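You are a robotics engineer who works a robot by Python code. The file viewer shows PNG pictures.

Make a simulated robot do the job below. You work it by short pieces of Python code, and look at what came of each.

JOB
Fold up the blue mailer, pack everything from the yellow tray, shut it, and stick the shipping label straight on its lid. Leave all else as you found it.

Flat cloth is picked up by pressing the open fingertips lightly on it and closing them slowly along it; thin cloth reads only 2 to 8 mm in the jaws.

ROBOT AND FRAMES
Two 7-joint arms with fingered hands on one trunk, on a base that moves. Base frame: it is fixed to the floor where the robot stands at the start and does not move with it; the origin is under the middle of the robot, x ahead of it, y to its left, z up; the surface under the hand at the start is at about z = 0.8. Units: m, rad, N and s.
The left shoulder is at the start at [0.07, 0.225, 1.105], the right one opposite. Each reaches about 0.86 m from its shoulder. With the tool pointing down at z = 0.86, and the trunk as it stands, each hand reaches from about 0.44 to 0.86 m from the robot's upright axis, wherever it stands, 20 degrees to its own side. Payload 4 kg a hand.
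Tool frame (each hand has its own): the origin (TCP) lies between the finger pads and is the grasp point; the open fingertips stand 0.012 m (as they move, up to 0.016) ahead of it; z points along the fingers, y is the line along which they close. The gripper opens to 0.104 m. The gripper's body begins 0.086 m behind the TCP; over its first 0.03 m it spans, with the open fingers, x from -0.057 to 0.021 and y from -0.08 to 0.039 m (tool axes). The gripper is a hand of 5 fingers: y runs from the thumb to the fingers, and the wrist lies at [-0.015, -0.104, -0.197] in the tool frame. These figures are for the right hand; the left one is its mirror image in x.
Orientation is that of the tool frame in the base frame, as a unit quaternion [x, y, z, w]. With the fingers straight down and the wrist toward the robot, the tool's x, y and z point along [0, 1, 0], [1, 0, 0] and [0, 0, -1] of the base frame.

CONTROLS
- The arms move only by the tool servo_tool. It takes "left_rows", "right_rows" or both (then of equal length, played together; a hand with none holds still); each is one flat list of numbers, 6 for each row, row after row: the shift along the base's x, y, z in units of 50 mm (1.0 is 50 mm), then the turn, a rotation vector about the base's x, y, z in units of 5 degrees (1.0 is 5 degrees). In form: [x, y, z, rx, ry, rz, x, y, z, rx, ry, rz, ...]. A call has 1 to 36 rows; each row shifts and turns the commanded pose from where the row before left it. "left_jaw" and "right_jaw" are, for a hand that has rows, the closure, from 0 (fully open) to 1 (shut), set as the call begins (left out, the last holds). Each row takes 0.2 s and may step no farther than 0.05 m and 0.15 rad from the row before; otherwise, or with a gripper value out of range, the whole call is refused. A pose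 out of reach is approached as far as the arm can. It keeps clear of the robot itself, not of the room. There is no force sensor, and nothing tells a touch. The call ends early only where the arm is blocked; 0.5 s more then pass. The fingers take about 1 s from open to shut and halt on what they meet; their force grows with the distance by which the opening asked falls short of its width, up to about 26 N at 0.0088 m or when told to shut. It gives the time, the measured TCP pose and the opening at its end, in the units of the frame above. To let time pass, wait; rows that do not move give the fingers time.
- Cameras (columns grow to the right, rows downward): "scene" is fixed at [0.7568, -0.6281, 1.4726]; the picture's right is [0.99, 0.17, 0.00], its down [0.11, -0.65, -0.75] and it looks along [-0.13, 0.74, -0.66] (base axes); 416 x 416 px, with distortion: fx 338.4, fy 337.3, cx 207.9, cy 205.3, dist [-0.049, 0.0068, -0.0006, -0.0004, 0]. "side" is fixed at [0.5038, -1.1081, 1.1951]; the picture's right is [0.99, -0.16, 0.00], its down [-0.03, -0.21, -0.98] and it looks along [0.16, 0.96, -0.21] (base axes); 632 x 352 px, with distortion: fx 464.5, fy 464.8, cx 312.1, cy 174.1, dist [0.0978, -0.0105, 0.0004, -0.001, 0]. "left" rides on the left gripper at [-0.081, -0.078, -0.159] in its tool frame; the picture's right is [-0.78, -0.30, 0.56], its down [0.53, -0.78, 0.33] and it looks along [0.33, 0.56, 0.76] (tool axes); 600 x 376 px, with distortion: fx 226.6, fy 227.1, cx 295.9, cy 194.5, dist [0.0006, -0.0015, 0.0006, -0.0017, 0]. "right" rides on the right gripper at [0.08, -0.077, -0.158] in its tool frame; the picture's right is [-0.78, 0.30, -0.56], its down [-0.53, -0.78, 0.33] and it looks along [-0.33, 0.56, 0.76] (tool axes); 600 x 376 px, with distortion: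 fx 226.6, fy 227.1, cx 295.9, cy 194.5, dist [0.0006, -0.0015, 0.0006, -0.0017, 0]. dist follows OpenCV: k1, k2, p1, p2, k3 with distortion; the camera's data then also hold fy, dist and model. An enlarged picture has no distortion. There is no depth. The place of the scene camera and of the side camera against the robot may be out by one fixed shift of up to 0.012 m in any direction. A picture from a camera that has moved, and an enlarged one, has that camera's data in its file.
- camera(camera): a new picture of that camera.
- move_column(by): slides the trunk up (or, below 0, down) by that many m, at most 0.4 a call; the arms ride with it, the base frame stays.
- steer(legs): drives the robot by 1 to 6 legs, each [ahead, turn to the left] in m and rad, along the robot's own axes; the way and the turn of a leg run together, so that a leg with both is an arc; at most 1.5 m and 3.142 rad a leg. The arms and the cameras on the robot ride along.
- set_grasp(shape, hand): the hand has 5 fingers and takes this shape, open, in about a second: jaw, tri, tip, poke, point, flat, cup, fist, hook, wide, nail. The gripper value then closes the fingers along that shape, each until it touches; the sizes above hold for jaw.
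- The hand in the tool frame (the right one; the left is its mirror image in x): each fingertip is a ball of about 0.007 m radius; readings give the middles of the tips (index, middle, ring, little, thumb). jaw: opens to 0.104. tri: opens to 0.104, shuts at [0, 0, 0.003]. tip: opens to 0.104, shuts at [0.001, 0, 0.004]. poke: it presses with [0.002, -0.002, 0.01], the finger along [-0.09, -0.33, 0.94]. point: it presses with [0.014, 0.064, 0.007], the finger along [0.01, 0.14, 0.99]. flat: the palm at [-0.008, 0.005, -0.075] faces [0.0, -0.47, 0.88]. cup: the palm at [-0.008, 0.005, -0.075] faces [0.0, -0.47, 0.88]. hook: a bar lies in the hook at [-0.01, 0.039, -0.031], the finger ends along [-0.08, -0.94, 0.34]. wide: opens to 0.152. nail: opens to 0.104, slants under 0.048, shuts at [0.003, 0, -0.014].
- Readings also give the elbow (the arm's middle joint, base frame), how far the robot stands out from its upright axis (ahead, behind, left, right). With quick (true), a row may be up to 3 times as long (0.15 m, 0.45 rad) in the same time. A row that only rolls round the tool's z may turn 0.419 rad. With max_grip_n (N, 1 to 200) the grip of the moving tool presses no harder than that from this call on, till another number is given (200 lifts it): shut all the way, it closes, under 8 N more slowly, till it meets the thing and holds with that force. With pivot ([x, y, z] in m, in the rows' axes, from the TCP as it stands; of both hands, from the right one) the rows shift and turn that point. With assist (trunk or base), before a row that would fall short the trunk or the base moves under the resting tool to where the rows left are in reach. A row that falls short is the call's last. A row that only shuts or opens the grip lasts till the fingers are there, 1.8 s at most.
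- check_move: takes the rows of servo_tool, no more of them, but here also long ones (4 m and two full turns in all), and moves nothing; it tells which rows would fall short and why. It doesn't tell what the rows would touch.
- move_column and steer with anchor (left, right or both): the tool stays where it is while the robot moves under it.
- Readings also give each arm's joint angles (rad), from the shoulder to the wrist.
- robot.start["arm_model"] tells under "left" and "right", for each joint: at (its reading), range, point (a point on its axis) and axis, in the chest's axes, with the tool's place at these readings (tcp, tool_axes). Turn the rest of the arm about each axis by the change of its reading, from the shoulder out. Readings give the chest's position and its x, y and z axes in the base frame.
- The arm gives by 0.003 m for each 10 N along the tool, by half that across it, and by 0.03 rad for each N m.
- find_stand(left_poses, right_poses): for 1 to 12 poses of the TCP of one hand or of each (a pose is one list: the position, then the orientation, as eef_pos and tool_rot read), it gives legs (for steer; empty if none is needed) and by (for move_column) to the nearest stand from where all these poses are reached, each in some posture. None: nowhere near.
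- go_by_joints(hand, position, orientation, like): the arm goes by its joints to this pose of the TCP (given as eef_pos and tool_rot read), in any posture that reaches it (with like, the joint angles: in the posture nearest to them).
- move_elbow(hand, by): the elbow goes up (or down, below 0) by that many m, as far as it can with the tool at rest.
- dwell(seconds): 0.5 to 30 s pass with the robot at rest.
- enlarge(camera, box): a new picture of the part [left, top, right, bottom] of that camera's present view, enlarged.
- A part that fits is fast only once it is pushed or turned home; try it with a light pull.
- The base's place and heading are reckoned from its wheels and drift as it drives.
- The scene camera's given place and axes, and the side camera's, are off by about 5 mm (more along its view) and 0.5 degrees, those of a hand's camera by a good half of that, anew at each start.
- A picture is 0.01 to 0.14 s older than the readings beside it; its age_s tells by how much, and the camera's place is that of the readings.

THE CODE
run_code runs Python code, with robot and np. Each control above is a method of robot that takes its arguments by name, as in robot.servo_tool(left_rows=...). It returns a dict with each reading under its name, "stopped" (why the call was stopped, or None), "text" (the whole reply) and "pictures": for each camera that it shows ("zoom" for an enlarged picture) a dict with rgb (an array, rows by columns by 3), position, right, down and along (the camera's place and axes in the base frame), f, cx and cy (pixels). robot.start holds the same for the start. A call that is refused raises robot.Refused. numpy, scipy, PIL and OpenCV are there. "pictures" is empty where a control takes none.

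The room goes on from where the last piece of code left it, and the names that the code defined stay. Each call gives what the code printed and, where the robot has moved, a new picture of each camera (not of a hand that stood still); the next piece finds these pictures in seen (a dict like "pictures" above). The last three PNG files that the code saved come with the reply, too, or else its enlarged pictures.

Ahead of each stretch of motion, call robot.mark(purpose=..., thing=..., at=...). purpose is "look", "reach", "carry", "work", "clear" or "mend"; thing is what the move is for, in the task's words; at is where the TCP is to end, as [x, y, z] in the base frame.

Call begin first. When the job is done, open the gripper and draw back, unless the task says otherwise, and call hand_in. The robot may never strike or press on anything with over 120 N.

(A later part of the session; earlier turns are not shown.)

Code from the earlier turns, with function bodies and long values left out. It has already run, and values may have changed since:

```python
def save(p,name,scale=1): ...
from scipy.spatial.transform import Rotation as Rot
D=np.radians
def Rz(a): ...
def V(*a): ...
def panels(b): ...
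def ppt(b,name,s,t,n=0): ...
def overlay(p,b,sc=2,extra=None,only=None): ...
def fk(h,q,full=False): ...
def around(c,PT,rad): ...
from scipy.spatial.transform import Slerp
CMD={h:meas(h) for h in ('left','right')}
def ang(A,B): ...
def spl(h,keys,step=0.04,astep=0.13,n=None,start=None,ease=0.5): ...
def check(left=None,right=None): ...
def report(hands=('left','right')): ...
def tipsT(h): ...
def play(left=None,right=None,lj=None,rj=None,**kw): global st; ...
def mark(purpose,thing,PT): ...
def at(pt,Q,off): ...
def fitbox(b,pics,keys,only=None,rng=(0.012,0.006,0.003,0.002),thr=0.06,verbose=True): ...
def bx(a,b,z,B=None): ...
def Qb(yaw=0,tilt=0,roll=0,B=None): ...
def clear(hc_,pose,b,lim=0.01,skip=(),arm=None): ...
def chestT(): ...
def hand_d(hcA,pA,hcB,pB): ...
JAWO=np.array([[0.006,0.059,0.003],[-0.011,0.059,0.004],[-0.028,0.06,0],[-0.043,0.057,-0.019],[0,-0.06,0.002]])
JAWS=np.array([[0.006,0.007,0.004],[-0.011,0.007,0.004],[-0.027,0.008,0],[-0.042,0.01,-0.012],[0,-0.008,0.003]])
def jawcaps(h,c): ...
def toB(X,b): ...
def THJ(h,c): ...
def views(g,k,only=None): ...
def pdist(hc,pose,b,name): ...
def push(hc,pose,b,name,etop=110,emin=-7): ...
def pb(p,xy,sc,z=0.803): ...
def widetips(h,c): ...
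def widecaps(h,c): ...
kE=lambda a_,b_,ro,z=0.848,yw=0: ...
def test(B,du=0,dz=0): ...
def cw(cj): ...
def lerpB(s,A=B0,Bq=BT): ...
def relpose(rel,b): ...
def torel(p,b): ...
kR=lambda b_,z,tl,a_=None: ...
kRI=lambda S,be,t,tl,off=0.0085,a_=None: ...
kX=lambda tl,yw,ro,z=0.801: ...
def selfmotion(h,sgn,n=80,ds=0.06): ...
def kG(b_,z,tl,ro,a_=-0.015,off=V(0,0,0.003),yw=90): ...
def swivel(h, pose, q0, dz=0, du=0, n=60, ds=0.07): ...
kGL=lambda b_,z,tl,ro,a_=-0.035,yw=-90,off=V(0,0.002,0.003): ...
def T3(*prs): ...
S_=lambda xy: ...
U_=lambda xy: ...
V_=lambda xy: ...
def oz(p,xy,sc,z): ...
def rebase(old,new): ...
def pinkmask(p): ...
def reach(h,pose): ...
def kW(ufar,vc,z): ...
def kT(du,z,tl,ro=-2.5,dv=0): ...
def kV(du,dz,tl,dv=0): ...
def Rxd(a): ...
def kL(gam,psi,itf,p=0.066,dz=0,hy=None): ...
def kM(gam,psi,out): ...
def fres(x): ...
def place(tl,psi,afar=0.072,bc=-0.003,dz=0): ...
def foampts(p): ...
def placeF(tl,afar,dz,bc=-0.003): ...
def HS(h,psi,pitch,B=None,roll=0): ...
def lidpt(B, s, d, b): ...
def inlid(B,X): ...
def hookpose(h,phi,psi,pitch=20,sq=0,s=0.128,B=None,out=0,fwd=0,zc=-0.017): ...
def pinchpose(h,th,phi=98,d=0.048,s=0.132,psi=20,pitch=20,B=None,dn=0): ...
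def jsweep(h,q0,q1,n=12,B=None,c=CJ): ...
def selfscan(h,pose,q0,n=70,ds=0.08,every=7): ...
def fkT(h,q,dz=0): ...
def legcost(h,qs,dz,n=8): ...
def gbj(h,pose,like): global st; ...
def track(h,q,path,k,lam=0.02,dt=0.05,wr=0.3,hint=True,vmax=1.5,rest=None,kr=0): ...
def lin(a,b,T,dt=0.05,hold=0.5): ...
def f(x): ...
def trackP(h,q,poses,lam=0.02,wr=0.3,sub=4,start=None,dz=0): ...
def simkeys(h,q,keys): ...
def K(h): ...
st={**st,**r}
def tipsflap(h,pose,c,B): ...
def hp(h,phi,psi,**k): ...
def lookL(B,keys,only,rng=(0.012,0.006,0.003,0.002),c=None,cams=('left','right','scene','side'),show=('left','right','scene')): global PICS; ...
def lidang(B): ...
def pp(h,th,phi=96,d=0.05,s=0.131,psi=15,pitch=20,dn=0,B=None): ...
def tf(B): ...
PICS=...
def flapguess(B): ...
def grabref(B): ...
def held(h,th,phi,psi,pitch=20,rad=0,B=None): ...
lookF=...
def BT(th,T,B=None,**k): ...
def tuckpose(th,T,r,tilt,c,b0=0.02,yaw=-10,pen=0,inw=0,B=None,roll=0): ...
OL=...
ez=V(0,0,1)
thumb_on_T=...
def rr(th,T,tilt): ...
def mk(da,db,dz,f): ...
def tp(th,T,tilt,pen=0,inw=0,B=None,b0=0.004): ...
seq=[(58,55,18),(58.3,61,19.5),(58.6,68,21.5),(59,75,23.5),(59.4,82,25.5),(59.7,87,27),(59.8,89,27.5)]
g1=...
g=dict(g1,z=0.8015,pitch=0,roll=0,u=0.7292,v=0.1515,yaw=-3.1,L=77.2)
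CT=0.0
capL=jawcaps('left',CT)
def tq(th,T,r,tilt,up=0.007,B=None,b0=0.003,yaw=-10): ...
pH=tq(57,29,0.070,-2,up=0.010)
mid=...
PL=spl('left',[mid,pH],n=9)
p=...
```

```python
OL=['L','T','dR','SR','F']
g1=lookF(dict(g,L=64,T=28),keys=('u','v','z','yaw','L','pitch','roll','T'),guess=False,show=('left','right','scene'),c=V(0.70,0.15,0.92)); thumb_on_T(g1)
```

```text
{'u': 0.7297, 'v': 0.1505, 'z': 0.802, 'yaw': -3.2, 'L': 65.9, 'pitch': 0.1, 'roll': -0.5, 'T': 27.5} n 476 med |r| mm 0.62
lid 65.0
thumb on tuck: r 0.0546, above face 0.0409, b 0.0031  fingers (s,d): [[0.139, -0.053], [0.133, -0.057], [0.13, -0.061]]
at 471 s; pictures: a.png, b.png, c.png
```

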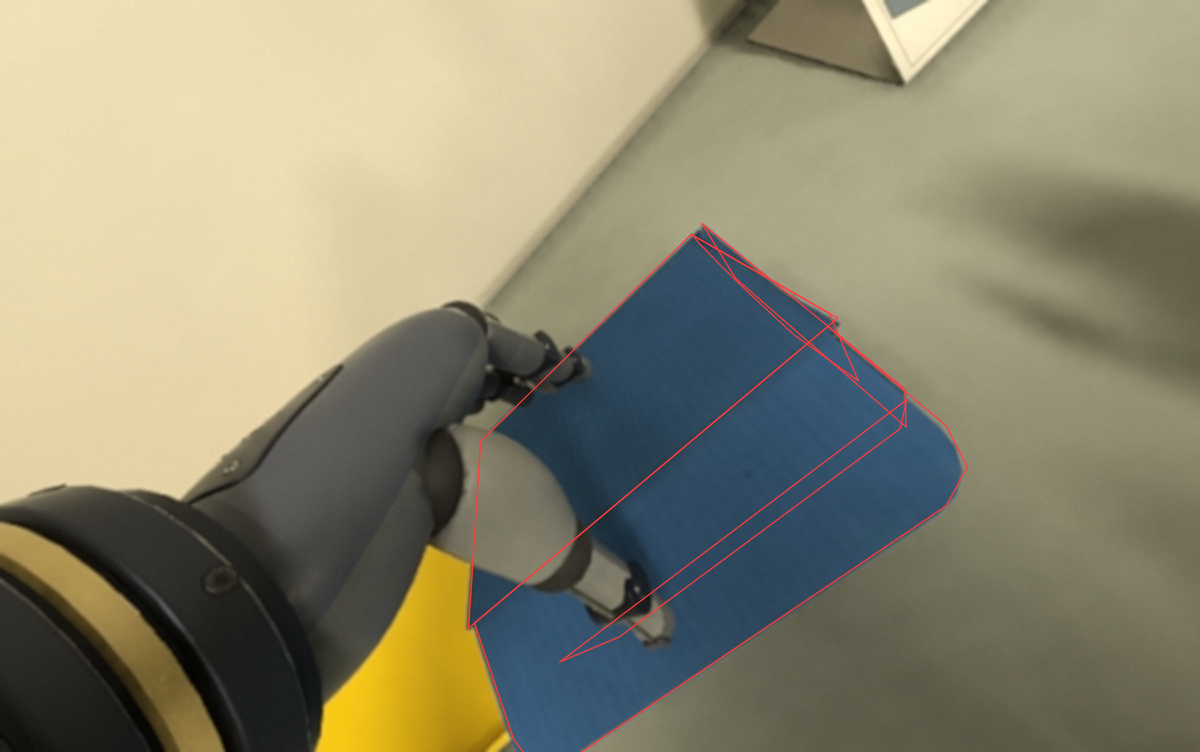

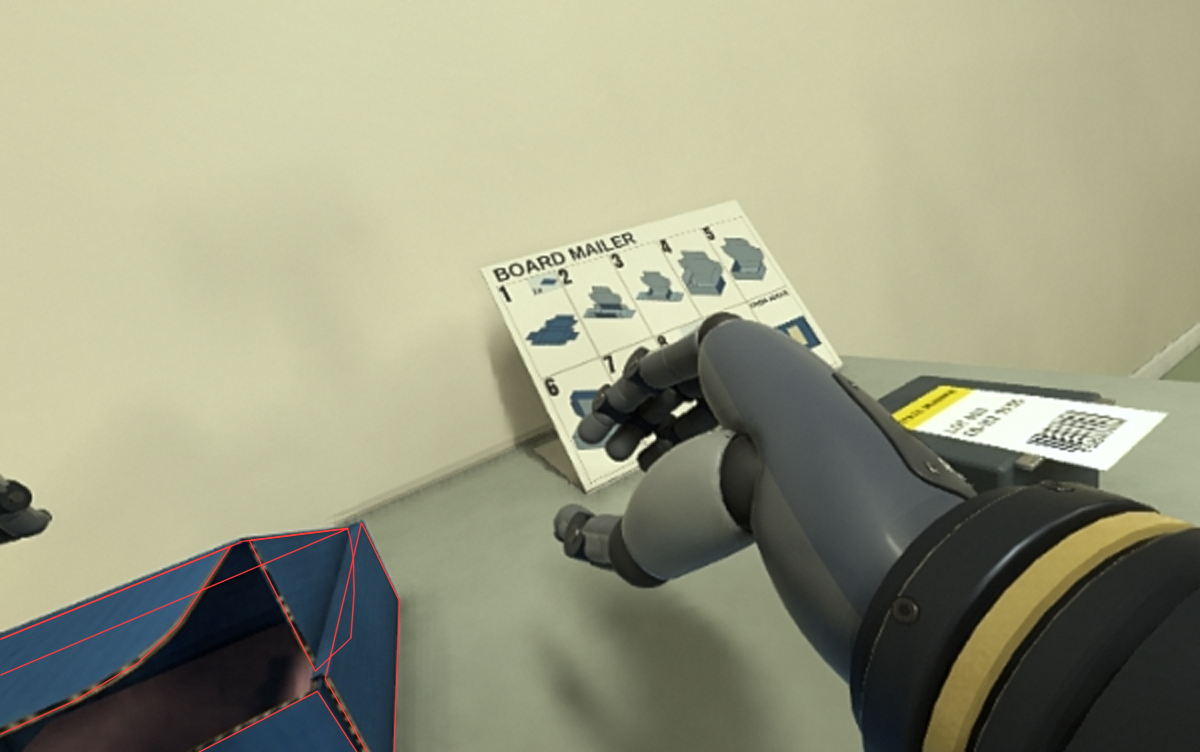

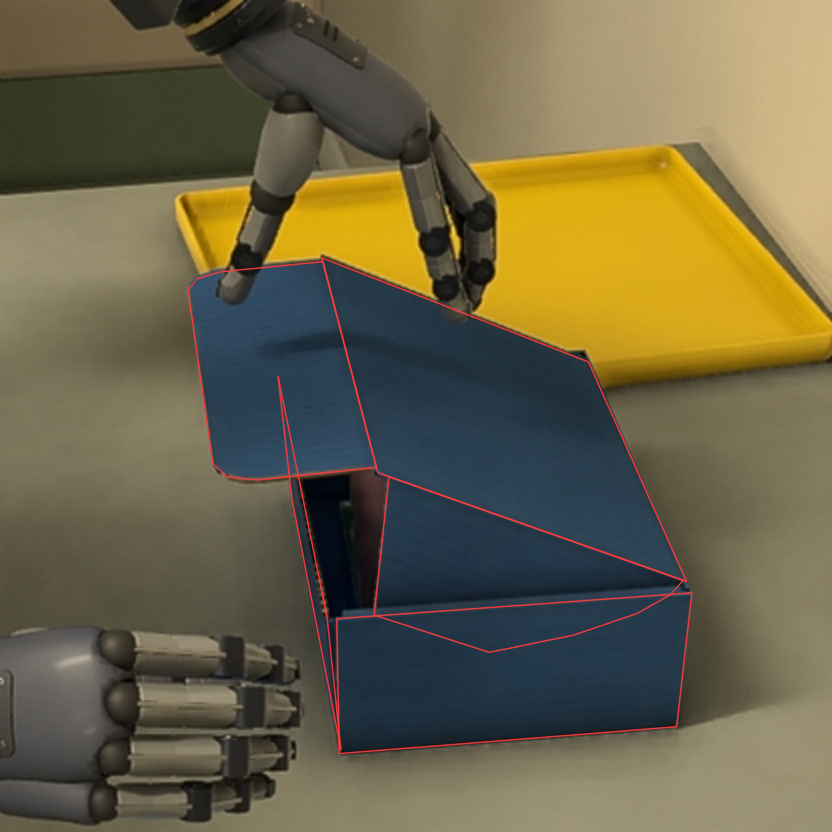

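```python
g=dict(g1,z=0.8015,pitch=0,roll=0,u=0.7292,v=0.1508,L=65.8)
A=spl('left',[tq(65,27.5,0.084,4,up=0.024),tq(65,27.5,0.092,7,up=0.008),tq(65,27.5,0.090,7,up=-0.002)],step=0.014,ease=0.3)
Bp=[tq(65,27.5,0.0855,7,up=-0.003),tq(64.6,27.5,0.082,7,up=-0.003)]+[tq(t,27.5,0.0812,tl,up=-0.003) for t,tl in ((63.3,6),(61.5,4.5),(59.5,3),(57.8,1.5),(56.7,0.5),(56.3,0))]
PL=A+Bp
for p,t in zip(PL,[65]*(len(A)+1)+[64.6,63.3,61.5,59.5,57.8,56.7,56.3]): print(np.round(toB(p[0]+p[1]@(JAWO[4]*V(-1,1,1)),g),4),clear(capL,p,BT(t,27.5),0.012))
if check(PL):
    mark('mend','tuck flap of the lid',PL[-1][0])
    play(PL); report(('left',))
    g1=lookF(dict(g,L=58,T=30),keys=('u','v','z','yaw','L','pitch','roll','T'),guess=False,show=('left','side','scene'),c=V(0.70,0.15,0.93)); thumb_on_T(g1)
```

```text
[-0.1371  0.0032  0.993 ] []
[-0.1476  0.0031  0.9863] []
[-0.1557  0.003   0.9775] []
[-0.1606  0.003   0.9645] ['T/th2 8']
[-0.1581  0.003   0.9545] ['L/idx2 11', 'L/mid2 11', 'T/th2 3', 'T/th1 12']
[-0.1536  0.003   0.9537] ['L/idx2 12', 'T/th2 -1', 'T/th1 10']
[-0.1496  0.003   0.9556] ['T/th2 -4', 'T/th1 10']
[-0.1471  0.003   0.961 ] ['T/th2 -5', 'T/th1 10']
[-0.1446  0.003   0.9684] ['T/th2 -5', 'T/th1 10']
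[-0.1416  0.003   0.9766] ['T/th2 -5', 'T/th1 10']
[-0.1388  0.003   0.9834] ['T/th2 -5', 'T/th1 10']
[-0.1368  0.003   0.9878] ['T/th2 -5', 'T/th1 10']
[-0.1361  0.003   0.9894] ['T/th2 -5', 'T/th1 10']
check(13 rows): every row is in reach
t 474.6 stopped None chest z 1.2598
  left T [0.6513 0.1468 0.9929] err mm [-0.6 -0.9  1.5] rot deg [-0.1  0.1  0.2] gap 0.1034 q [0.916, 0.7, -0.962, 1.923, 0.712, -1.382, 0.747] elb [0.38 0.43 1.11]
    tips tool [[-0.0055, 0.0541, 0.0045], [0.0107, 0.059, 0.0036], [0.0284, 0.0597, 0.0008], [0.0428, 0.0571, -0.0195], [-0.0005, -0.0596, 0.002]]
{'u': 0.7319, 'v': 0.1517, 'z': 0.8021, 'yaw': -2.9, 'L': 56.8, 'pitch': 0.2, 'roll': -0.2, 'T': 27.2} n 476 med |r| mm 0.66
lid 55.8
thumb on tuck: r 0.0852, above face -0.0047, b 0.0006  fingers (s,d): [[0.156, -0.018], [0.15, -0.023], [0.149, -0.028]]
at 475 s; pictures: scene, left, side, a.png, b.png, c.png
```

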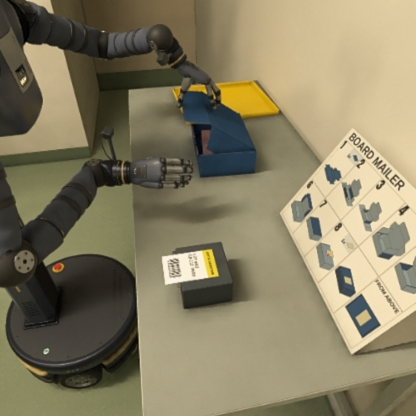

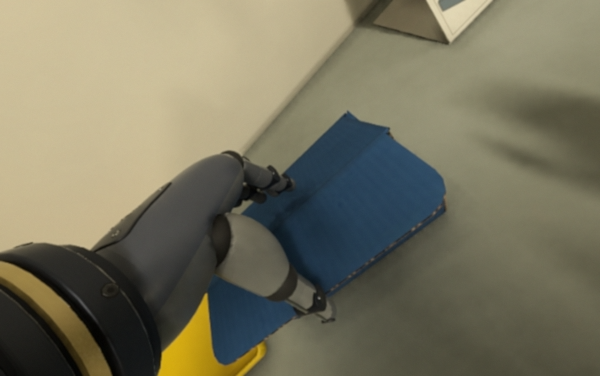

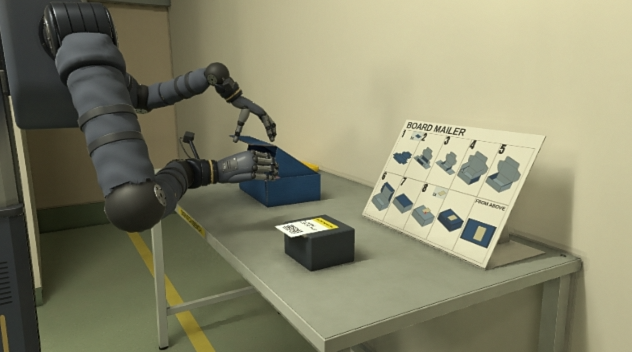

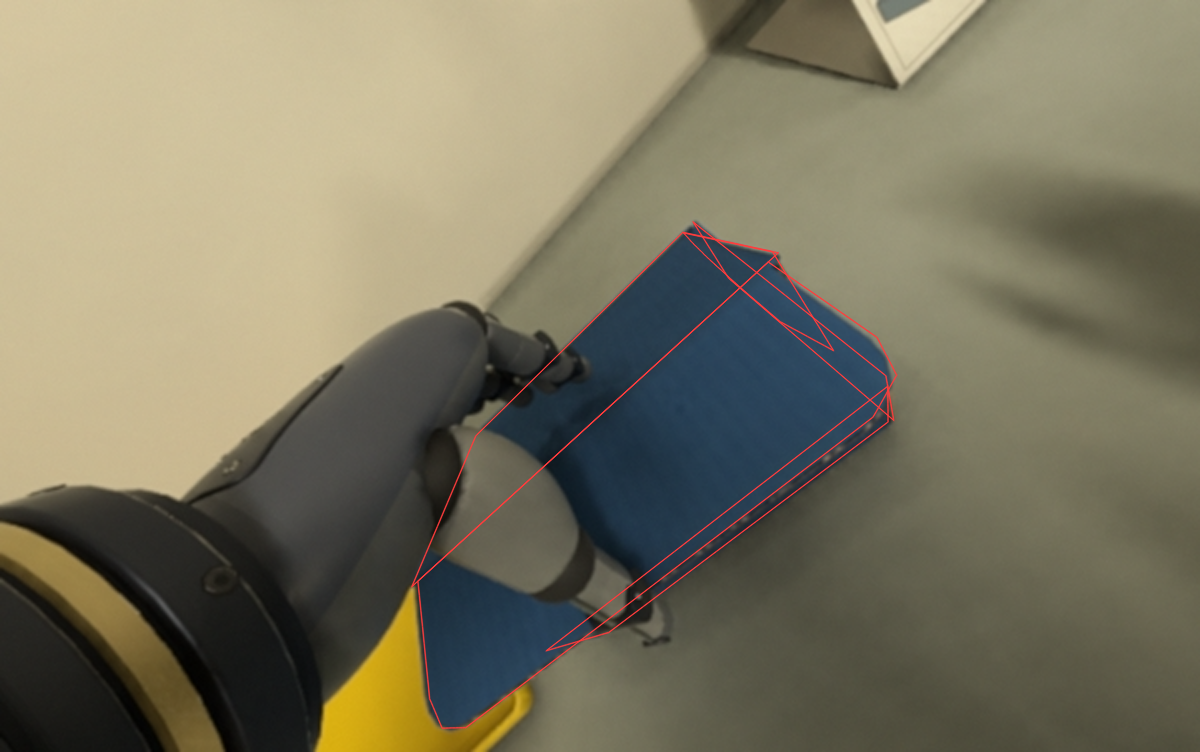

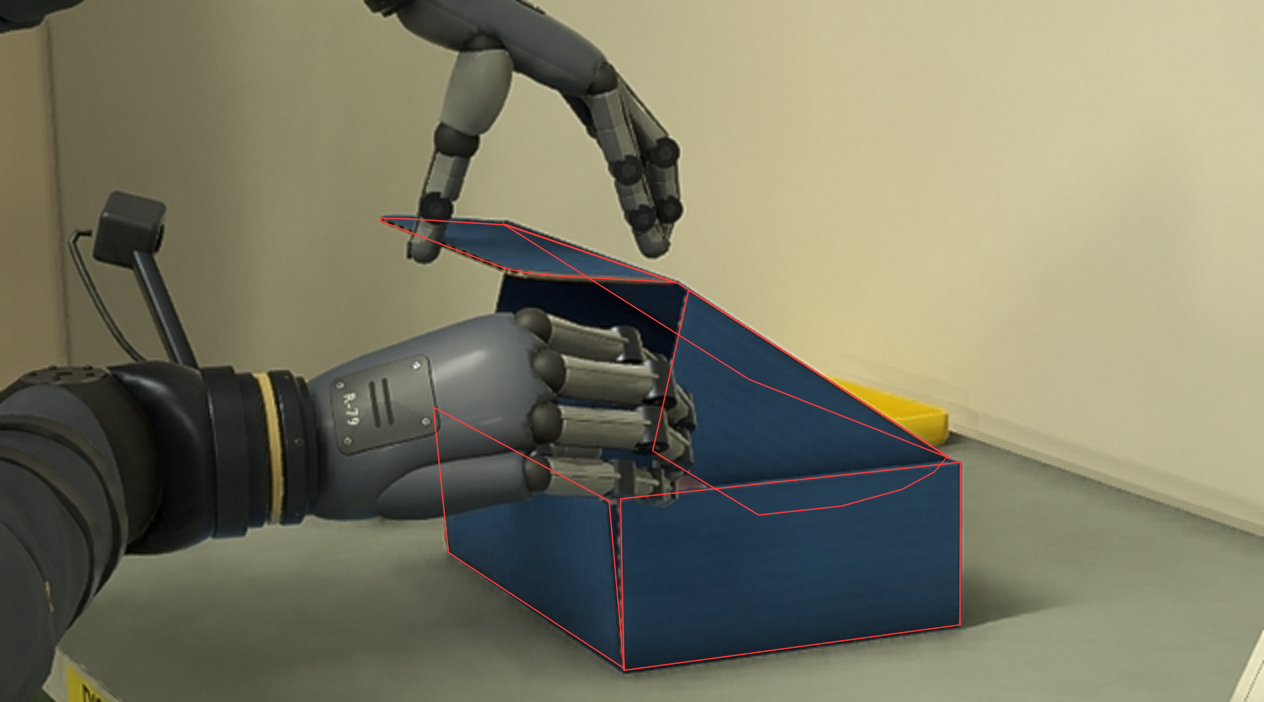

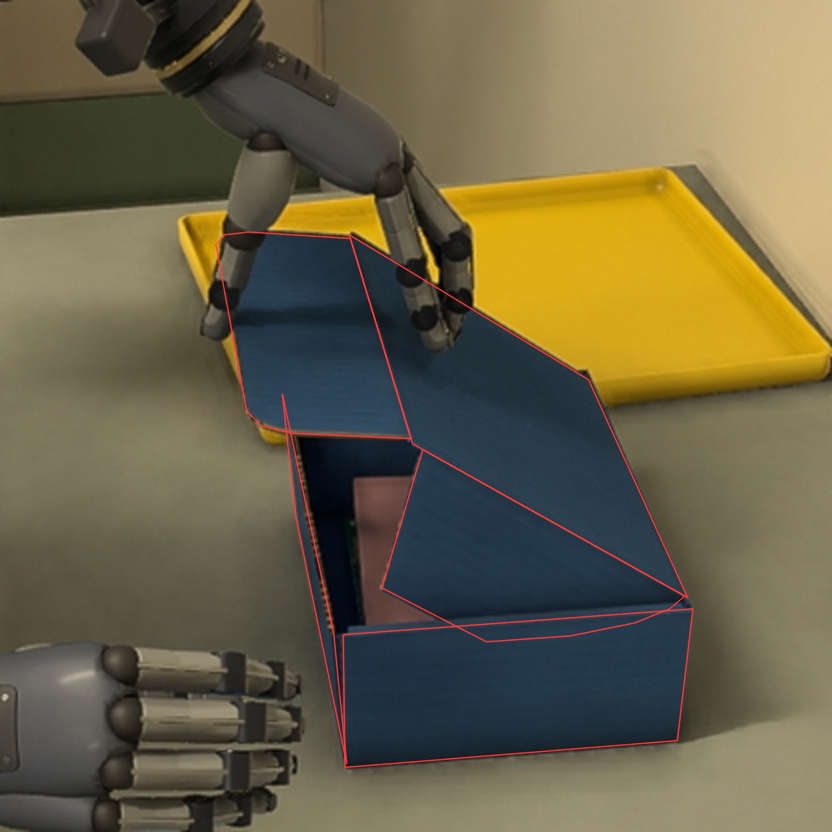

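```python
g=dict(g1,z=0.8015,pitch=0,roll=0,L=56.6); g['u']-=0.0003
(o,e1,e2,n),_=panels(BT(55.8,27.2))['T']; Y=CMD['left'][0]+CMD['left'][1]@(JAWO[4]*V(-1,1,1))-o; print('cmd thumb r,up',Y@e2,-(Y@n)-0.0015)
def rT(th,T,tilt): return 0.0788-0.007*D(th+T-tilt-83)
A=[tq(55.8,27.2,0.0865,0,up=0.001,b0=0.002),tq(55.8,27.2,0.085,0,up=0.0065,b0=0.002),tq(55.8,27.2,0.081,0,up=0.0085,b0=0.002),tq(55.8,27.2,0.0792,0,up=0.007,b0=0.002)]
seq=[(55.8,31,0.5,.0065),(55.8,37,2,.006),(55.9,44,3.5,.0058),(56,51,5.5,.0055),(56.1,58,8,.0053),(56.2,63,10,.005),(56.3,66,11,.005)]
Bp=[tq(a,b,rT(a,b,c),c,up=u_,b0=0.002) for a,b,c,u_ in seq]; PL=A+Bp
for p,s_ in zip(Bp,seq): print(np.round(toB(p[0]+p[1]@(JAWO[4]*V(-1,1,1)),g),4),clear(capL,p,BT(s_[0],s_[1]),0.012))
if check(PL):
    mark('work','tuck flap of the lid',PL[-1][0])
    play(PL); report(('left',))
    g1=lookF(dict(g,L=57.5,T=63),keys=('u','v','z','yaw','L','pitch','roll','T'),guess=False,show=('left','side','scene'),c=V(0.70,0.15,0.93)); thumb_on_T(g1)
```

```text
cmd thumb r,up 0.08413555659168503 -0.005773897103114907
[-0.1322  0.002   0.9957] ['T/th2 -1']
[-0.1325  0.002   0.987 ] ['T/th2 -1']
[-0.1318  0.002   0.977 ] ['T/th2 -2']
[-0.13    0.002   0.9672] ['L/idx2 10', 'L/mid2 11', 'T/th2 -2']
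[-0.127   0.002   0.9578] ['L/idx2 8', 'L/mid2 9', 'T/th2 -2']
[-0.1242  0.002   0.9511] ['L/idx2 7', 'L/mid2 8', 'T/th2 -3']
[-0.1224  0.002   0.9473] ['L/idx2 7', 'L/mid2 8', 'T/th2 -3']
check(11 rows): every row is in reach
t 477.3 stopped None chest z 1.2598
  left T [0.6653 0.1452 0.9614] err mm [-1.1 -1.6  0.7] rot deg [-0.2  0.1  0. ] gap 0.1045 q [0.785, 0.742, -0.986, 1.951, 0.466, -1.147, 0.827] elb [0.35 0.44 1.09]
    tips tool [[-0.0059, 0.0615, 0.0022], [0.0107, 0.059, 0.0036], [0.0284, 0.0597, 0.0008], [0.0428, 0.0571, -0.0195], [-0.0004, -0.0573, 0.0017]]
{'u': 0.7406, 'v': 0.1487, 'z': 0.8077, 'yaw': -2.8, 'L': 56.8, 'pitch': -3.7, 'roll': -0.1, 'T': 60.7} n 223 med |r| mm 0.84
lid 59.7
thumb on tuck: r 0.0735, above face -0.0006, b 0.0020  fingers (s,d): [[0.125, -0.013], [0.123, -0.012], [0.122, -0.016]]
at 477 s; pictures: scene, left, side, a.png, b.png, c.png
```

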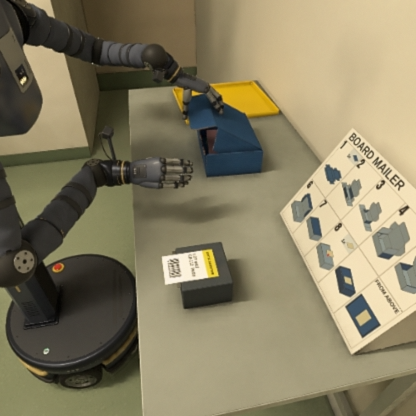

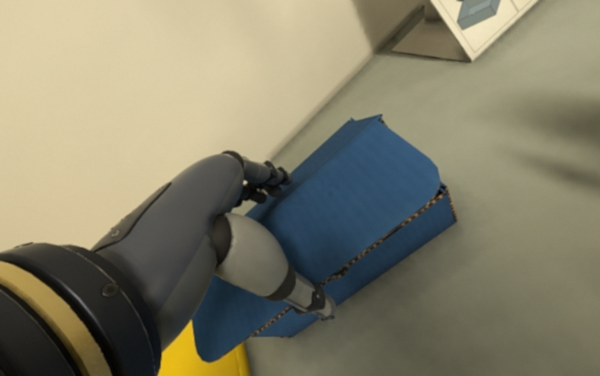

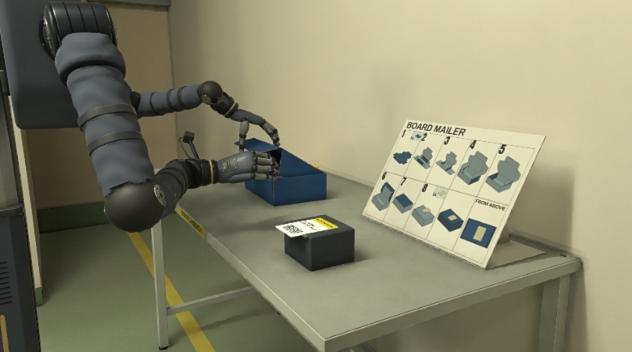

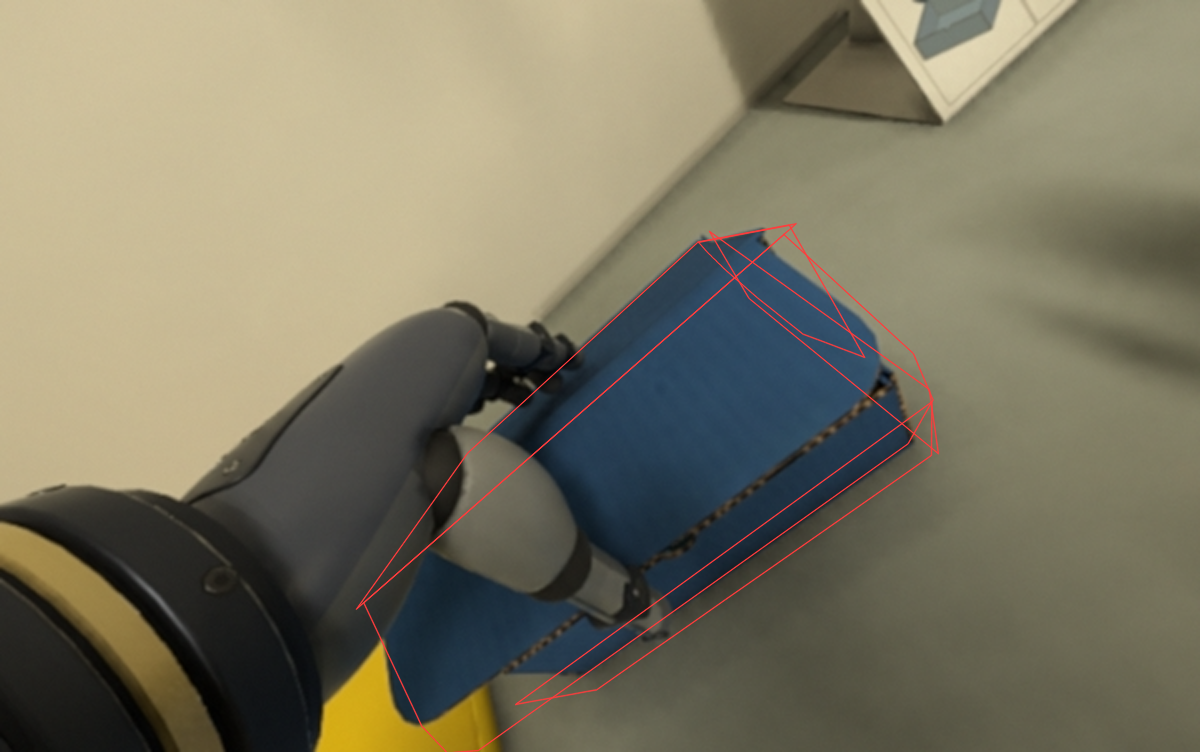

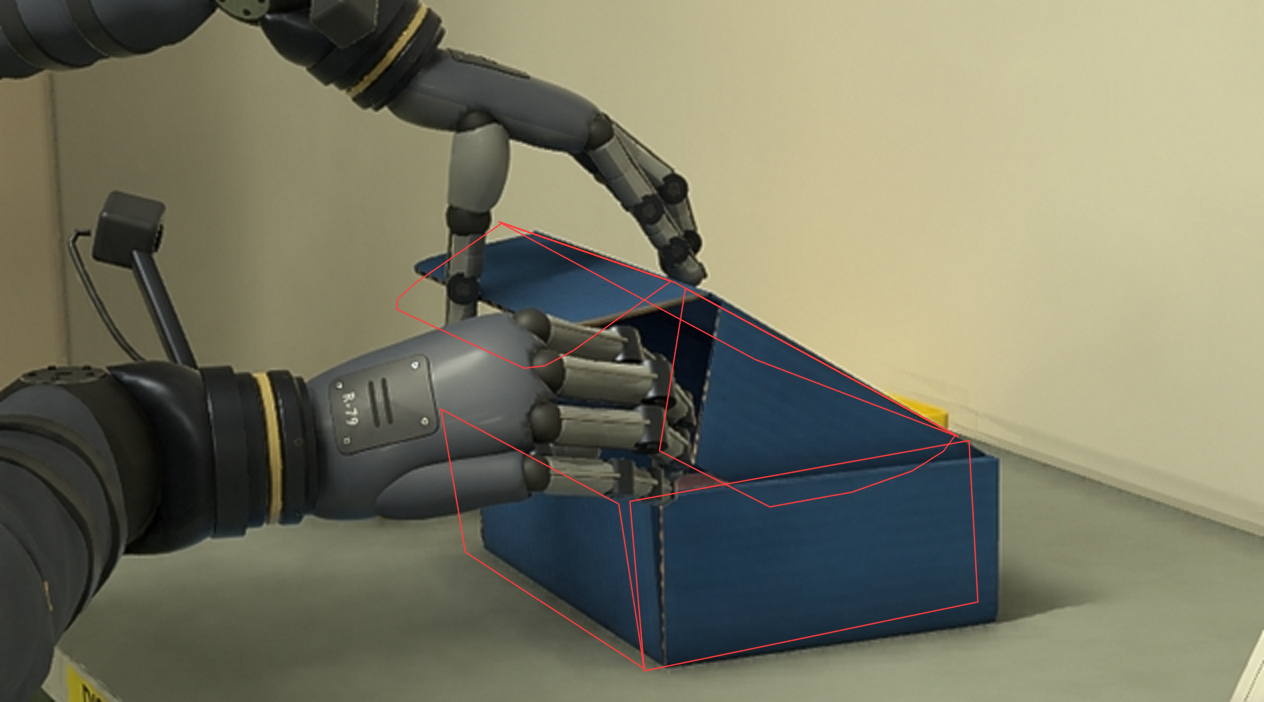

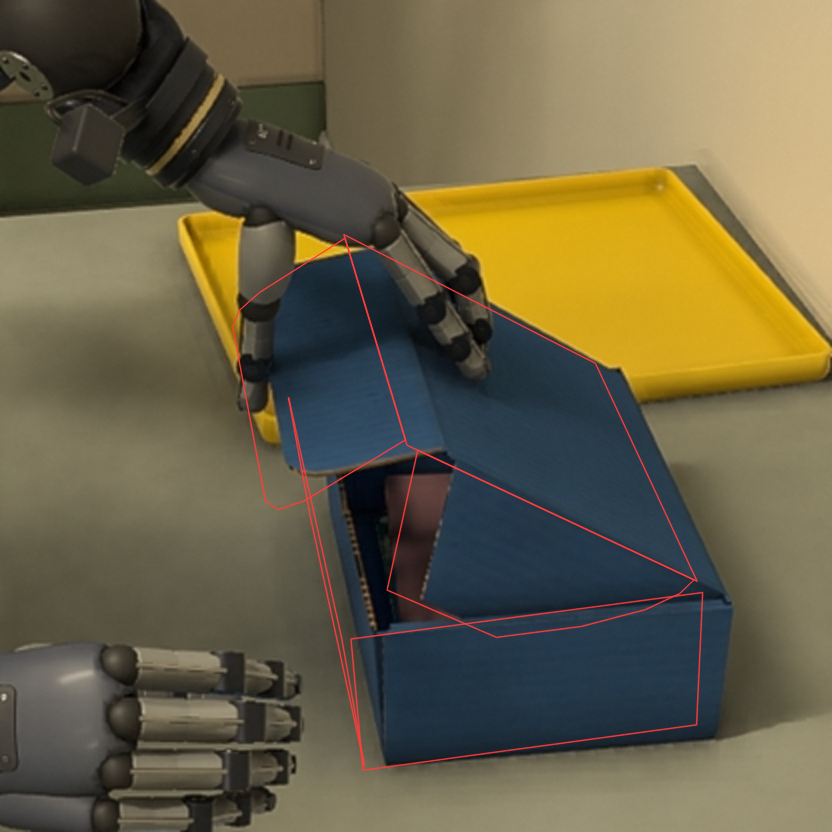

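```python
g1=fitbox(dict(g,u=0.753,v=0.150,L=58,T=42),list(PICS.values()),['u','v','z','yaw','L','pitch','roll','T'],only=OL,rng=(0.012,0.006,0.003,0.002)); print(lidang(g1)); thumb_on_T(g1)
save(overlay(PICS['scene'],g1,2,only=OL),'a.png'); save(overlay(PICS['left'],g1,2,only=OL),'b.png')
g=dict(g1,z=0.8015,pitch=0,roll=0)
def stoppose(c,b_,yaw,tilt,roll,dip=0.014,gap=0.001,B=None):
    B=B or g; caps=jawcaps('right',c); T_=JAWO+(JAWS-JAWO)*c; ref=T_[4] if c>0.9 else T_[0]; Q=Qb(yaw,tilt,roll,B)
    for a in np.arange(0.13,0.085,-0.001):
        p=at(bx(a,b_,0.885-dip,B),Q,ref); d=min(pdist(caps,p,B,'B'),pdist(caps,p,B,'L'),key=lambda x:x[0])
        if d[0]<gap: return p,a,d
    return p,a,d
Lpath=[tq(a,b,0.068,c,b0=-0.02) for a,b,c in ((56,28,0),(57,60,8),(60,100,24))]
cT,Rc=chestT(); shR=cT+Rc@fk('right',np.array(st['right_joint angles']),True)[2][1]; print('shoulder',np.round(shR,3))
for c,b_,yaw,tilt,roll in ((1,-0.08,30,15,0),(1,-0.08,35,25,10),(1,-0.09,45,30,0),(1,-0.07,50,30,-10),(0,-0.075,45,5,0),(0,-0.085,40,15,0),(0.3,-0.095,45,15,0),(0.5,-0.105,45,20,0),(0.5,-0.105,40,25,15)):
    p,a,d=stoppose(c,b_,yaw,tilt,roll); caps=jawcaps('right',c); wr=p[0]+p[1]@V(-0.015,-0.104,-0.197)
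    print((c,b_,yaw,tilt,roll),'a %.3f'%a,d[1],'reach %.3f %.3f'%(np.linalg.norm(wr-shR),np.linalg.norm(wr-shR+V(0,0,0.08))),clear(caps,p,g,0.01,skip=('B','eBR','bR','IR')),[hand_d(capL,q,caps,p) for q in Lpath])
```

```text
{'u': 0.7545, 'v': 0.1512, 'z': 0.8022, 'yaw': -3.2, 'L': 58.7, 'pitch': -0.5, 'roll': -0.0, 'T': 41.9} n 537 med |r| mm 0.61
58.35929023282126
thumb on tuck: r 0.0885, above face -0.0154, b -0.0021  fingers (s,d): [[0.146, -0.009], [0.144, -0.008], [0.143, -0.012]]
shoulder [ 0.167 -0.224  1.26 ]
(1, -0.08, 30, 15, 0) a 0.110 th1 reach 0.647 0.625 ['L/th1 1', 'L/th2 2'] ['idx1/cam -2', 'idx0/cam -13', 'idx0/cam -8']
(1, -0.08, 35, 25, 10) a 0.111 th1 reach 0.644 0.617 ['L/th1 0', 'L/th2 2'] ['idx1/cam 40', 'idx0/cam 34', 'idx0/cam 36']
(1, -0.09, 45, 30, 0) a 0.130 cam reach 0.659 0.631 ['L/cam -4', 'T/cam 3', 'dR/cam -4'] ['idx2/cam 69', 'idx1/cam 64', 'idx0/cam 65']
(1, -0.07, 50, 30, -10) a 0.130 cam reach 0.662 0.634 ['L/cam -18', 'L/camarm -8', 'T/cam -8', 'dR/cam -21', 'dR/camarm -8'] ['idx2/cam 62', 'idx1/cam 54', 'idx0/cam 56']
(0, -0.075, 45, 5, 0) a 0.107 idx1 reach 0.626 0.605 ['L/idx1 1', 'L/idx2 2'] ['idx0/cam 61', 'idx0/cam 55', 'idx0/cam 58']
(0, -0.085, 40, 15, 0) a 0.110 idx1 reach 0.605 0.578 ['L/idx1 0', 'L/idx2 2'] ['idx0/cam 88', 'idx0/cam 78', 'idx2/idx0 70']
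(0.3, -0.095, 45, 15, 0) a 0.101 idx2 reach 0.614 0.588 ['L/idx2 1', 'L/idx1 1'] ['idx2/idx0 96', 'idx2/idx0 88', 'idx2/idx0 74']
(0.5, -0.105, 45, 20, 0) a 0.100 idx2 reach 0.613 0.585 ['L/idx2 1', 'L/idx1 1'] ['idx2/idx0 102', 'idx2/idx0 94', 'idx2/idx0 81']
(0.5, -0.105, 40, 25, 15) a 0.099 idx2 reach 0.618 0.587 ['L/idx2 1', 'L/idx1 2', 'dR/idx1 10', 'SR/th2 1', 'SR/th1 8'] ['idx2/idx0 118', 'idx2/idx0 111', 'idx2/idx0 98']
at 477 s; pictures: a.png, b.png
```

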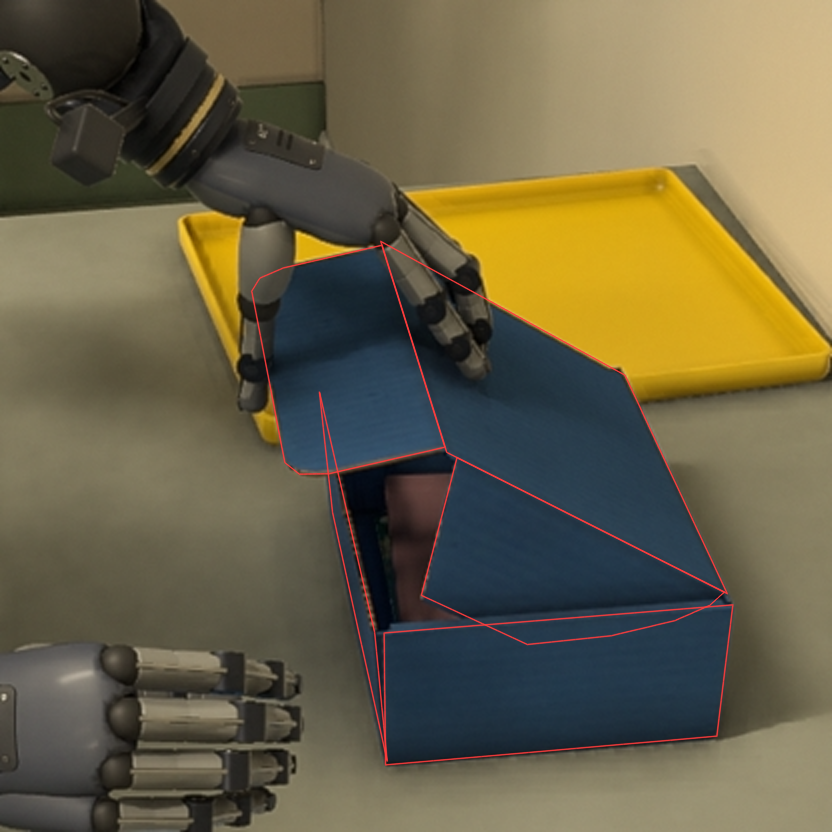

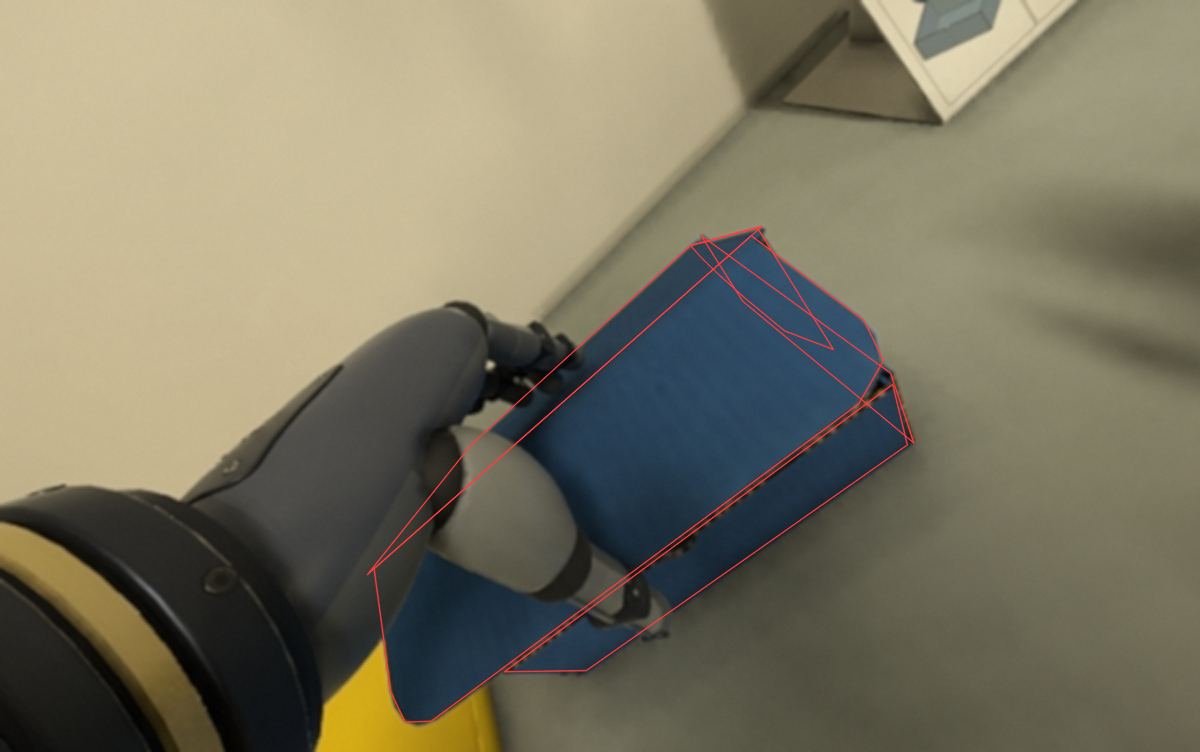

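```python
best=[]
for c in (0,0.15,0.3):
  for yaw in (35,40,45):
    for tilt in (8,15,22):
      for roll in (0,-8):
        for b_ in (-0.08,-0.09,-0.10):
            p,a,d=stoppose(c,b_,yaw,tilt,roll,dip=0.016); caps=jawcaps('right',c); wr=p[0]+p[1]@V(-0.015,-0.104,-0.197); rch=np.linalg.norm(wr-shR)
            if rch>0.612: continue
            cl=[x for x in clear(caps,p,g,0.007,skip=('B','eBR','bR','IR')) if not x.startswith('L/idx')]
            if not cl: best.append((round(a,3),c,yaw,tilt,roll,b_,str(d[1]),round(rch,3)))
for b_ in sorted(best)[:14]: print(b_)
```

```text
(np.float64(0.099), 0.3, 35, 8, 0, -0.1, 'idx1', np.float64(0.606))
(np.float64(0.101), 0.3, 35, 8, -8, -0.1, 'idx1', np.float64(0.602))
(np.float64(0.101), 0.3, 35, 15, 0, -0.1, 'idx1', np.float64(0.598))
(np.float64(0.101), 0.3, 40, 8, -8, -0.1, 'idx1', np.float64(0.605))
(np.float64(0.101), 0.3, 40, 15, 0, -0.1, 'idx1', np.float64(0.605))
(np.float64(0.102), 0.3, 45, 8, -8, -0.1, 'idx1', np.float64(0.611))
(np.float64(0.103), 0.15, 35, 8, 0, -0.1, 'idx1', np.float64(0.603))
(np.float64(0.103), 0.15, 35, 8, 0, -0.09, 'idx1', np.float64(0.606))
(np.float64(0.103), 0.15, 40, 8, 0, -0.1, 'idx1', np.float64(0.61))
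(np.float64(0.103), 0.3, 40, 22, 0, -0.1, 'idx1', np.float64(0.602))
(np.float64(0.103), 0.3, 45, 22, 0, -0.1, 'idx1', np.float64(0.611))
(np.float64(0.104), 0.3, 45, 15, -8, -0.1, 'idx1', np.float64(0.606))
(np.float64(0.105), 0.15, 35, 8, -8, -0.1, 'idx1', np.float64(0.599))
(np.float64(0.105), 0.15, 35, 15, 0, -0.1, 'idx1', np.float64(0.596))
at 477 s; pictures: none, as the robot has not moved
```

```python
CR=0.15; capR=jawcaps('right',CR); pS,a_,d_=stoppose(CR,-0.092,38,13,0,dip=0.016,gap=0.0005); print(np.round(pS[0],3),a_,d_,clear(capR,pS,g,0.012))
ea_=Rz(D(g['yaw']))@V(1,0,0); eb_=Rz(D(g['yaw']))@V(0,1,0); P0,Q0=CMD['right']; S=Slerp([0,1],Rot.from_matrix(np.array([Q0,pS[1]]))); print(np.degrees(ang(Q0,pS[1])))
def mk(da,db,dz,f): return (pS[0]+da*ea_+db*eb_+dz*ez,S(f).as_matrix())
PR=spl('right',[mk(-0.09,-0.085,0.062,0.55),mk(0.0,-0.035,0.036,0.94),mk(0.011,-0.008,0.014,1),mk(0.007,0,0.002,1)],step=0.035,astep=0.14)+[mk(0.003,0,0,1),pS]
B0=-0.04
def tq(th,T,r,tilt,up=0.007,B=None,b0=None,yaw=-10): return tuckpose(th,T,r,tilt,CT,b0=B0 if b0 is None else b0,yaw=yaw,pen=0.007-up,B=B)[0]
TH=58.0
KL=[tq(TH,36,0.089,8,up=-0.008,b0=-0.003),tq(TH,27.5,0.090,3,up=0.004,b0=-0.012),tq(TH,27.5,0.080,0,up=0.016,b0=-0.03),tq(TH,27.5,0.069,0,up=0.014),tq(TH,27.5,0.068,0,up=0.010)]
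PL=spl('left',KL,n=11); PL=[CMD['left']]*(len(PR)-len(PL))+PL
o=trackP('right',st['right_joint angles'],PR)
for p,q,oo in zip(PR,PL,o): print(np.round(p[0],3),clear(capR,p,g,0.012,arm=(oo[1],oo[2])),hand_d(capL,q,capR,p),np.round(oo[0],1),np.round(toB(q[0]+q[1]@(JAWO[4]*V(-1,1,1)),g),3))
check(PL,PR)
```

```text
[0.815 0.02  0.861] 0.10399999999999998 (np.float64(0.0002803876894952417), np.str_('idx1'), (np.float64(-0.09327999320129585), np.float64(0.0870841037976516), np.float64(-0.009100010072768576))) ['B/idx1 0', 'B/idx2 1', 'L/idx1 0', 'L/idx2 1']
86.82678651874944
[ 0.586 -0.112  0.949] [] cam/cam 165 [ 0.1  0.6 -1.   2.  -1.1 -1.2  2.4] [-0.145  0.     0.947]
[ 0.606 -0.105  0.945] [] cam/cam 153 [ 0.2  0.6 -1.   2.  -1.  -1.1  2.3] [-0.145  0.     0.947]
[ 0.628 -0.097  0.942] [] cam/cam 141 [ 0.3  0.6 -1.   2.  -0.9 -1.   2.2] [-0.145  0.     0.947]
[ 0.65  -0.089  0.938] [] cam/cam 130 [ 0.4  0.7 -1.1  1.9 -0.8 -1.   2.1] [-0.145  0.     0.947]
[ 0.672 -0.08   0.933] [] cam/cam 120 [ 0.5  0.7 -1.1  1.9 -0.7 -0.9  2. ] [-0.145  0.     0.947]
[ 0.695 -0.071  0.928] [] cam/cam 116 [ 0.6  0.6 -1.1  1.8 -0.5 -0.8  1.9] [-0.146 -0.001  0.954]
[ 0.717 -0.061  0.923] [] cam/cam 114 [ 0.7  0.6 -1.2  1.7 -0.3 -0.7  1.7] [-0.146 -0.002  0.962]
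[ 0.74  -0.052  0.919] [] cam/cam 115 [ 0.9  0.6 -1.3  1.6 -0.2 -0.6  1.6] [-0.147 -0.004  0.97 ]
[ 0.762 -0.044  0.914] [] cam/cam 120 [ 1.   0.6 -1.4  1.5  0.  -0.5  1.5] [-0.147 -0.007  0.979]
[ 0.783 -0.036  0.909] [] cam/cam 126 [ 1.2  0.5 -1.6  1.4  0.3 -0.5  1.3] [-0.147 -0.01   0.987]
[ 0.801 -0.026  0.904] [] idx0/cam 115 [ 1.3  0.4 -1.8  1.2  0.5 -0.3  1.2] [-0.147 -0.014  0.993]
[ 0.814 -0.014  0.896] [] idx0/cam 94 [ 1.4  0.3 -2.1  1.   0.8 -0.2  1.1] [-0.143 -0.021  0.998]
[0.825 0.005 0.881] [] idx0/cam 68 [ 1.5  0.1 -2.4  0.9  1.2 -0.   1. ] [-0.138 -0.028  1.001]
[0.822 0.019 0.863] ['B/idx1 8', 'B/idx2 9', 'L/idx1 8', 'L/idx2 9'] idx1/cam 58 [ 1.5 -0.1 -2.6  0.8  1.3  0.   1.1] [-0.132 -0.035  1.001]
[0.818 0.02  0.861] ['B/idx1 3', 'B/idx2 4', 'L/idx1 3', 'L/idx2 4'] idx0/cam 60 [ 1.5 -0.  -2.6  0.8  1.2  0.   1.1] [-0.126 -0.04   0.999]
[0.815 0.02  0.861] ['B/idx1 0', 'B/idx2 1', 'L/idx1 0', 'L/idx2 1'] idx0/cam 61 [ 1.5 -0.  -2.5  0.8  1.2 -0.   1.1] [-0.125 -0.04   0.995]
check(16 rows): every row is in reach
at 477 s; pictures: scene, side
```

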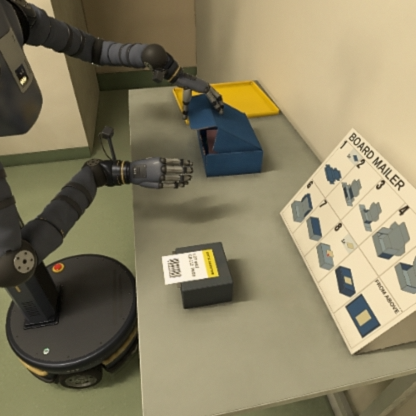

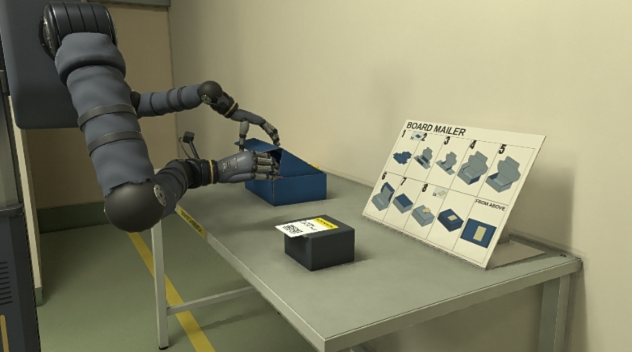

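```python
qR0=np.array(st['right_joint angles'])
for c,b_,yaw,tilt,roll in ((0.15,-0.092,38,13,0),(0.15,-0.092,36,6,0),(0.15,-0.094,36,6,-8),(0.15,-0.095,33,2,0)):
    pS_,a_,d_=stoppose(c,b_,yaw,tilt,roll,dip=0.016,gap=0.0005); S=Slerp([0,1],Rot.from_matrix(np.array([Q0,pS_[1]])))
    mk_=lambda da,db,dz,f:(pS_[0]+da*ea_+db*eb_+dz*ez,S(f).as_matrix())
    for f1 in (0.35,0.55,0.8):
        PR_=spl('right',[mk_(-0.09,-0.085,0.062,f1),mk_(0.0,-0.035,0.036,0.94),mk_(0.011,-0.008,0.014,1),mk_(0.007,0,0.002,1)],step=0.035,astep=0.14)
        o=trackP('right',qR0,PR_); print((c,b_,yaw,tilt,roll),f1,np.round(o[-1][0],1),np.round(o[-1][1],2),'min|q6| %.2f'%min(abs(x[0][5]) for x in o),clear(jawcaps('right',c),pS_,g,0.008,skip=('B','L')))
pUp=mk(0.008,-0.018,0.028,1) if False else (pS[0]+0.008*ea_-0.018*eb_+0.03*ez,pS[1])
selfscan('right',pUp,[0.8,0.1,-0.6,0.9,0,-0.7,1.0],n=40,every=5)
```

```text
(0.15, -0.092, 38, 13, 0) 0.35 [ 1.5 -0.1 -2.6  0.8  1.1  0.   1.3] [ 0.49 -0.19  1.22] min|q6| 0.01 []
(0.15, -0.092, 38, 13, 0) 0.55 [ 1.5 -0.1 -2.6  0.8  1.3  0.   1.1] [ 0.49 -0.19  1.22] min|q6| 0.03 []
(0.15, -0.092, 38, 13, 0) 0.8 [ 1.4  0.1 -2.1  0.8  1.5 -0.2  0.4] [ 0.49 -0.23  1.19] min|q6| 0.17 []
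(0.15, -0.092, 36, 6, 0) 0.35 [ 1.3  0.1 -1.8  0.7  1.4 -0.4  0.2] [ 0.48 -0.22  1.17] min|q6| 0.42 []
(0.15, -0.092, 36, 6, 0) 0.55 [ 1.3  0.1 -1.8  0.7  1.4 -0.5  0.2] [ 0.48 -0.23  1.16] min|q6| 0.46 []
(0.15, -0.092, 36, 6, 0) 0.8 [ 1.2  0.1 -1.6  0.7  1.3 -0.5  0.2] [ 0.48 -0.23  1.15] min|q6| 0.52 []
(0.15, -0.094, 36, 6, -8) 0.35 [ 1.3  0.1 -1.7  0.8  1.  -0.5  0.4] [ 0.48 -0.23  1.16] min|q6| 0.54 ['dR/th0 7']
(0.15, -0.094, 36, 6, -8) 0.55 [ 1.2  0.1 -1.7  0.8  1.  -0.6  0.4] [ 0.48 -0.23  1.15] min|q6| 0.57 ['dR/th0 7']
(0.15, -0.094, 36, 6, -8) 0.8 [ 1.2  0.1 -1.6  0.8  0.9 -0.6  0.4] [ 0.48 -0.23  1.14] min|q6| 0.60 ['dR/th0 7']
(0.15, -0.095, 33, 2, 0) 0.35 [ 1.3  0.1 -1.6  0.7  1.3 -0.6  0.3] [ 0.48 -0.22  1.16] min|q6| 0.61 []
(0.15, -0.095, 33, 2, 0) 0.55 [ 1.2  0.1 -1.6  0.7  1.2 -0.6  0.2] [ 0.48 -0.22  1.15] min|q6| 0.63 []
(0.15, -0.095, 33, 2, 0) 0.8 [ 1.2  0.1 -1.5  0.7  1.2 -0.7  0.2] [ 0.48 -0.22  1.15] min|q6| 0.66 []
    [ 1.11 -0.63  1.33  0.9  -0.45 -0.86 -1.28] [ 0.42 -0.04  1.14] margin -0.23
    [ 0.99 -0.59  1.02  0.9  -0.3  -0.91 -1.14] [ 0.41 -0.05  1.11] margin -0.19
    [ 0.88 -0.52  0.71  0.9  -0.14 -0.93 -0.98] [ 0.4  -0.07  1.09] margin -0.11
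    [ 0.81 -0.41  0.41  0.9   0.02 -0.94 -0.82] [ 0.4  -0.1   1.06] margin -0.01
    [ 0.78 -0.29  0.12  0.9   0.2  -0.93 -0.65] [ 0.4  -0.13  1.05] margin 0.11
    [ 0.78 -0.15 -0.16  0.9   0.37 -0.89 -0.48] [ 0.41 -0.17  1.04] margin 0.25
    [ 0.82 -0.03 -0.45  0.9   0.54 -0.82 -0.31] [ 0.42 -0.2   1.05] margin 0.37
    [ 0.89  0.08 -0.73  0.9   0.71 -0.74 -0.15] [ 0.43 -0.23  1.06] margin 0.48
    [ 0.99  0.16 -1.03  0.9   0.87 -0.64 -0.  ] [ 0.45 -0.26  1.09] margin 0.57
    [ 1.11  0.21 -1.32  0.9   1.02 -0.53  0.14] [ 0.46 -0.27  1.12] margin 0.62
    [ 1.24  0.23 -1.62  0.9   1.17 -0.41  0.27] [ 0.48 -0.28  1.15] margin 0.63
    [ 1.37  0.2  -1.92  0.9   1.32 -0.29  0.4 ] [ 0.49 -0.27  1.19] margin 0.60
    [ 1.48  0.14 -2.21  0.9   1.49 -0.15  0.5 ] [ 0.49 -0.25  1.22] margin 0.35
    [ 1.55  0.07 -2.44  0.9   1.76 -0.05  0.44] [ 0.5  -0.23  1.24] margin 0.13
    [ 1.57  0.05 -2.49  0.9   2.06 -0.02  0.19] [ 0.5  -0.23  1.24] margin 0.08
    [ 1.57  0.05 -2.51  0.9   2.36 -0.02 -0.08] [ 0.5  -0.22  1.24] margin 0.06
at 477 s; pictures: none, as the robot has not moved
```

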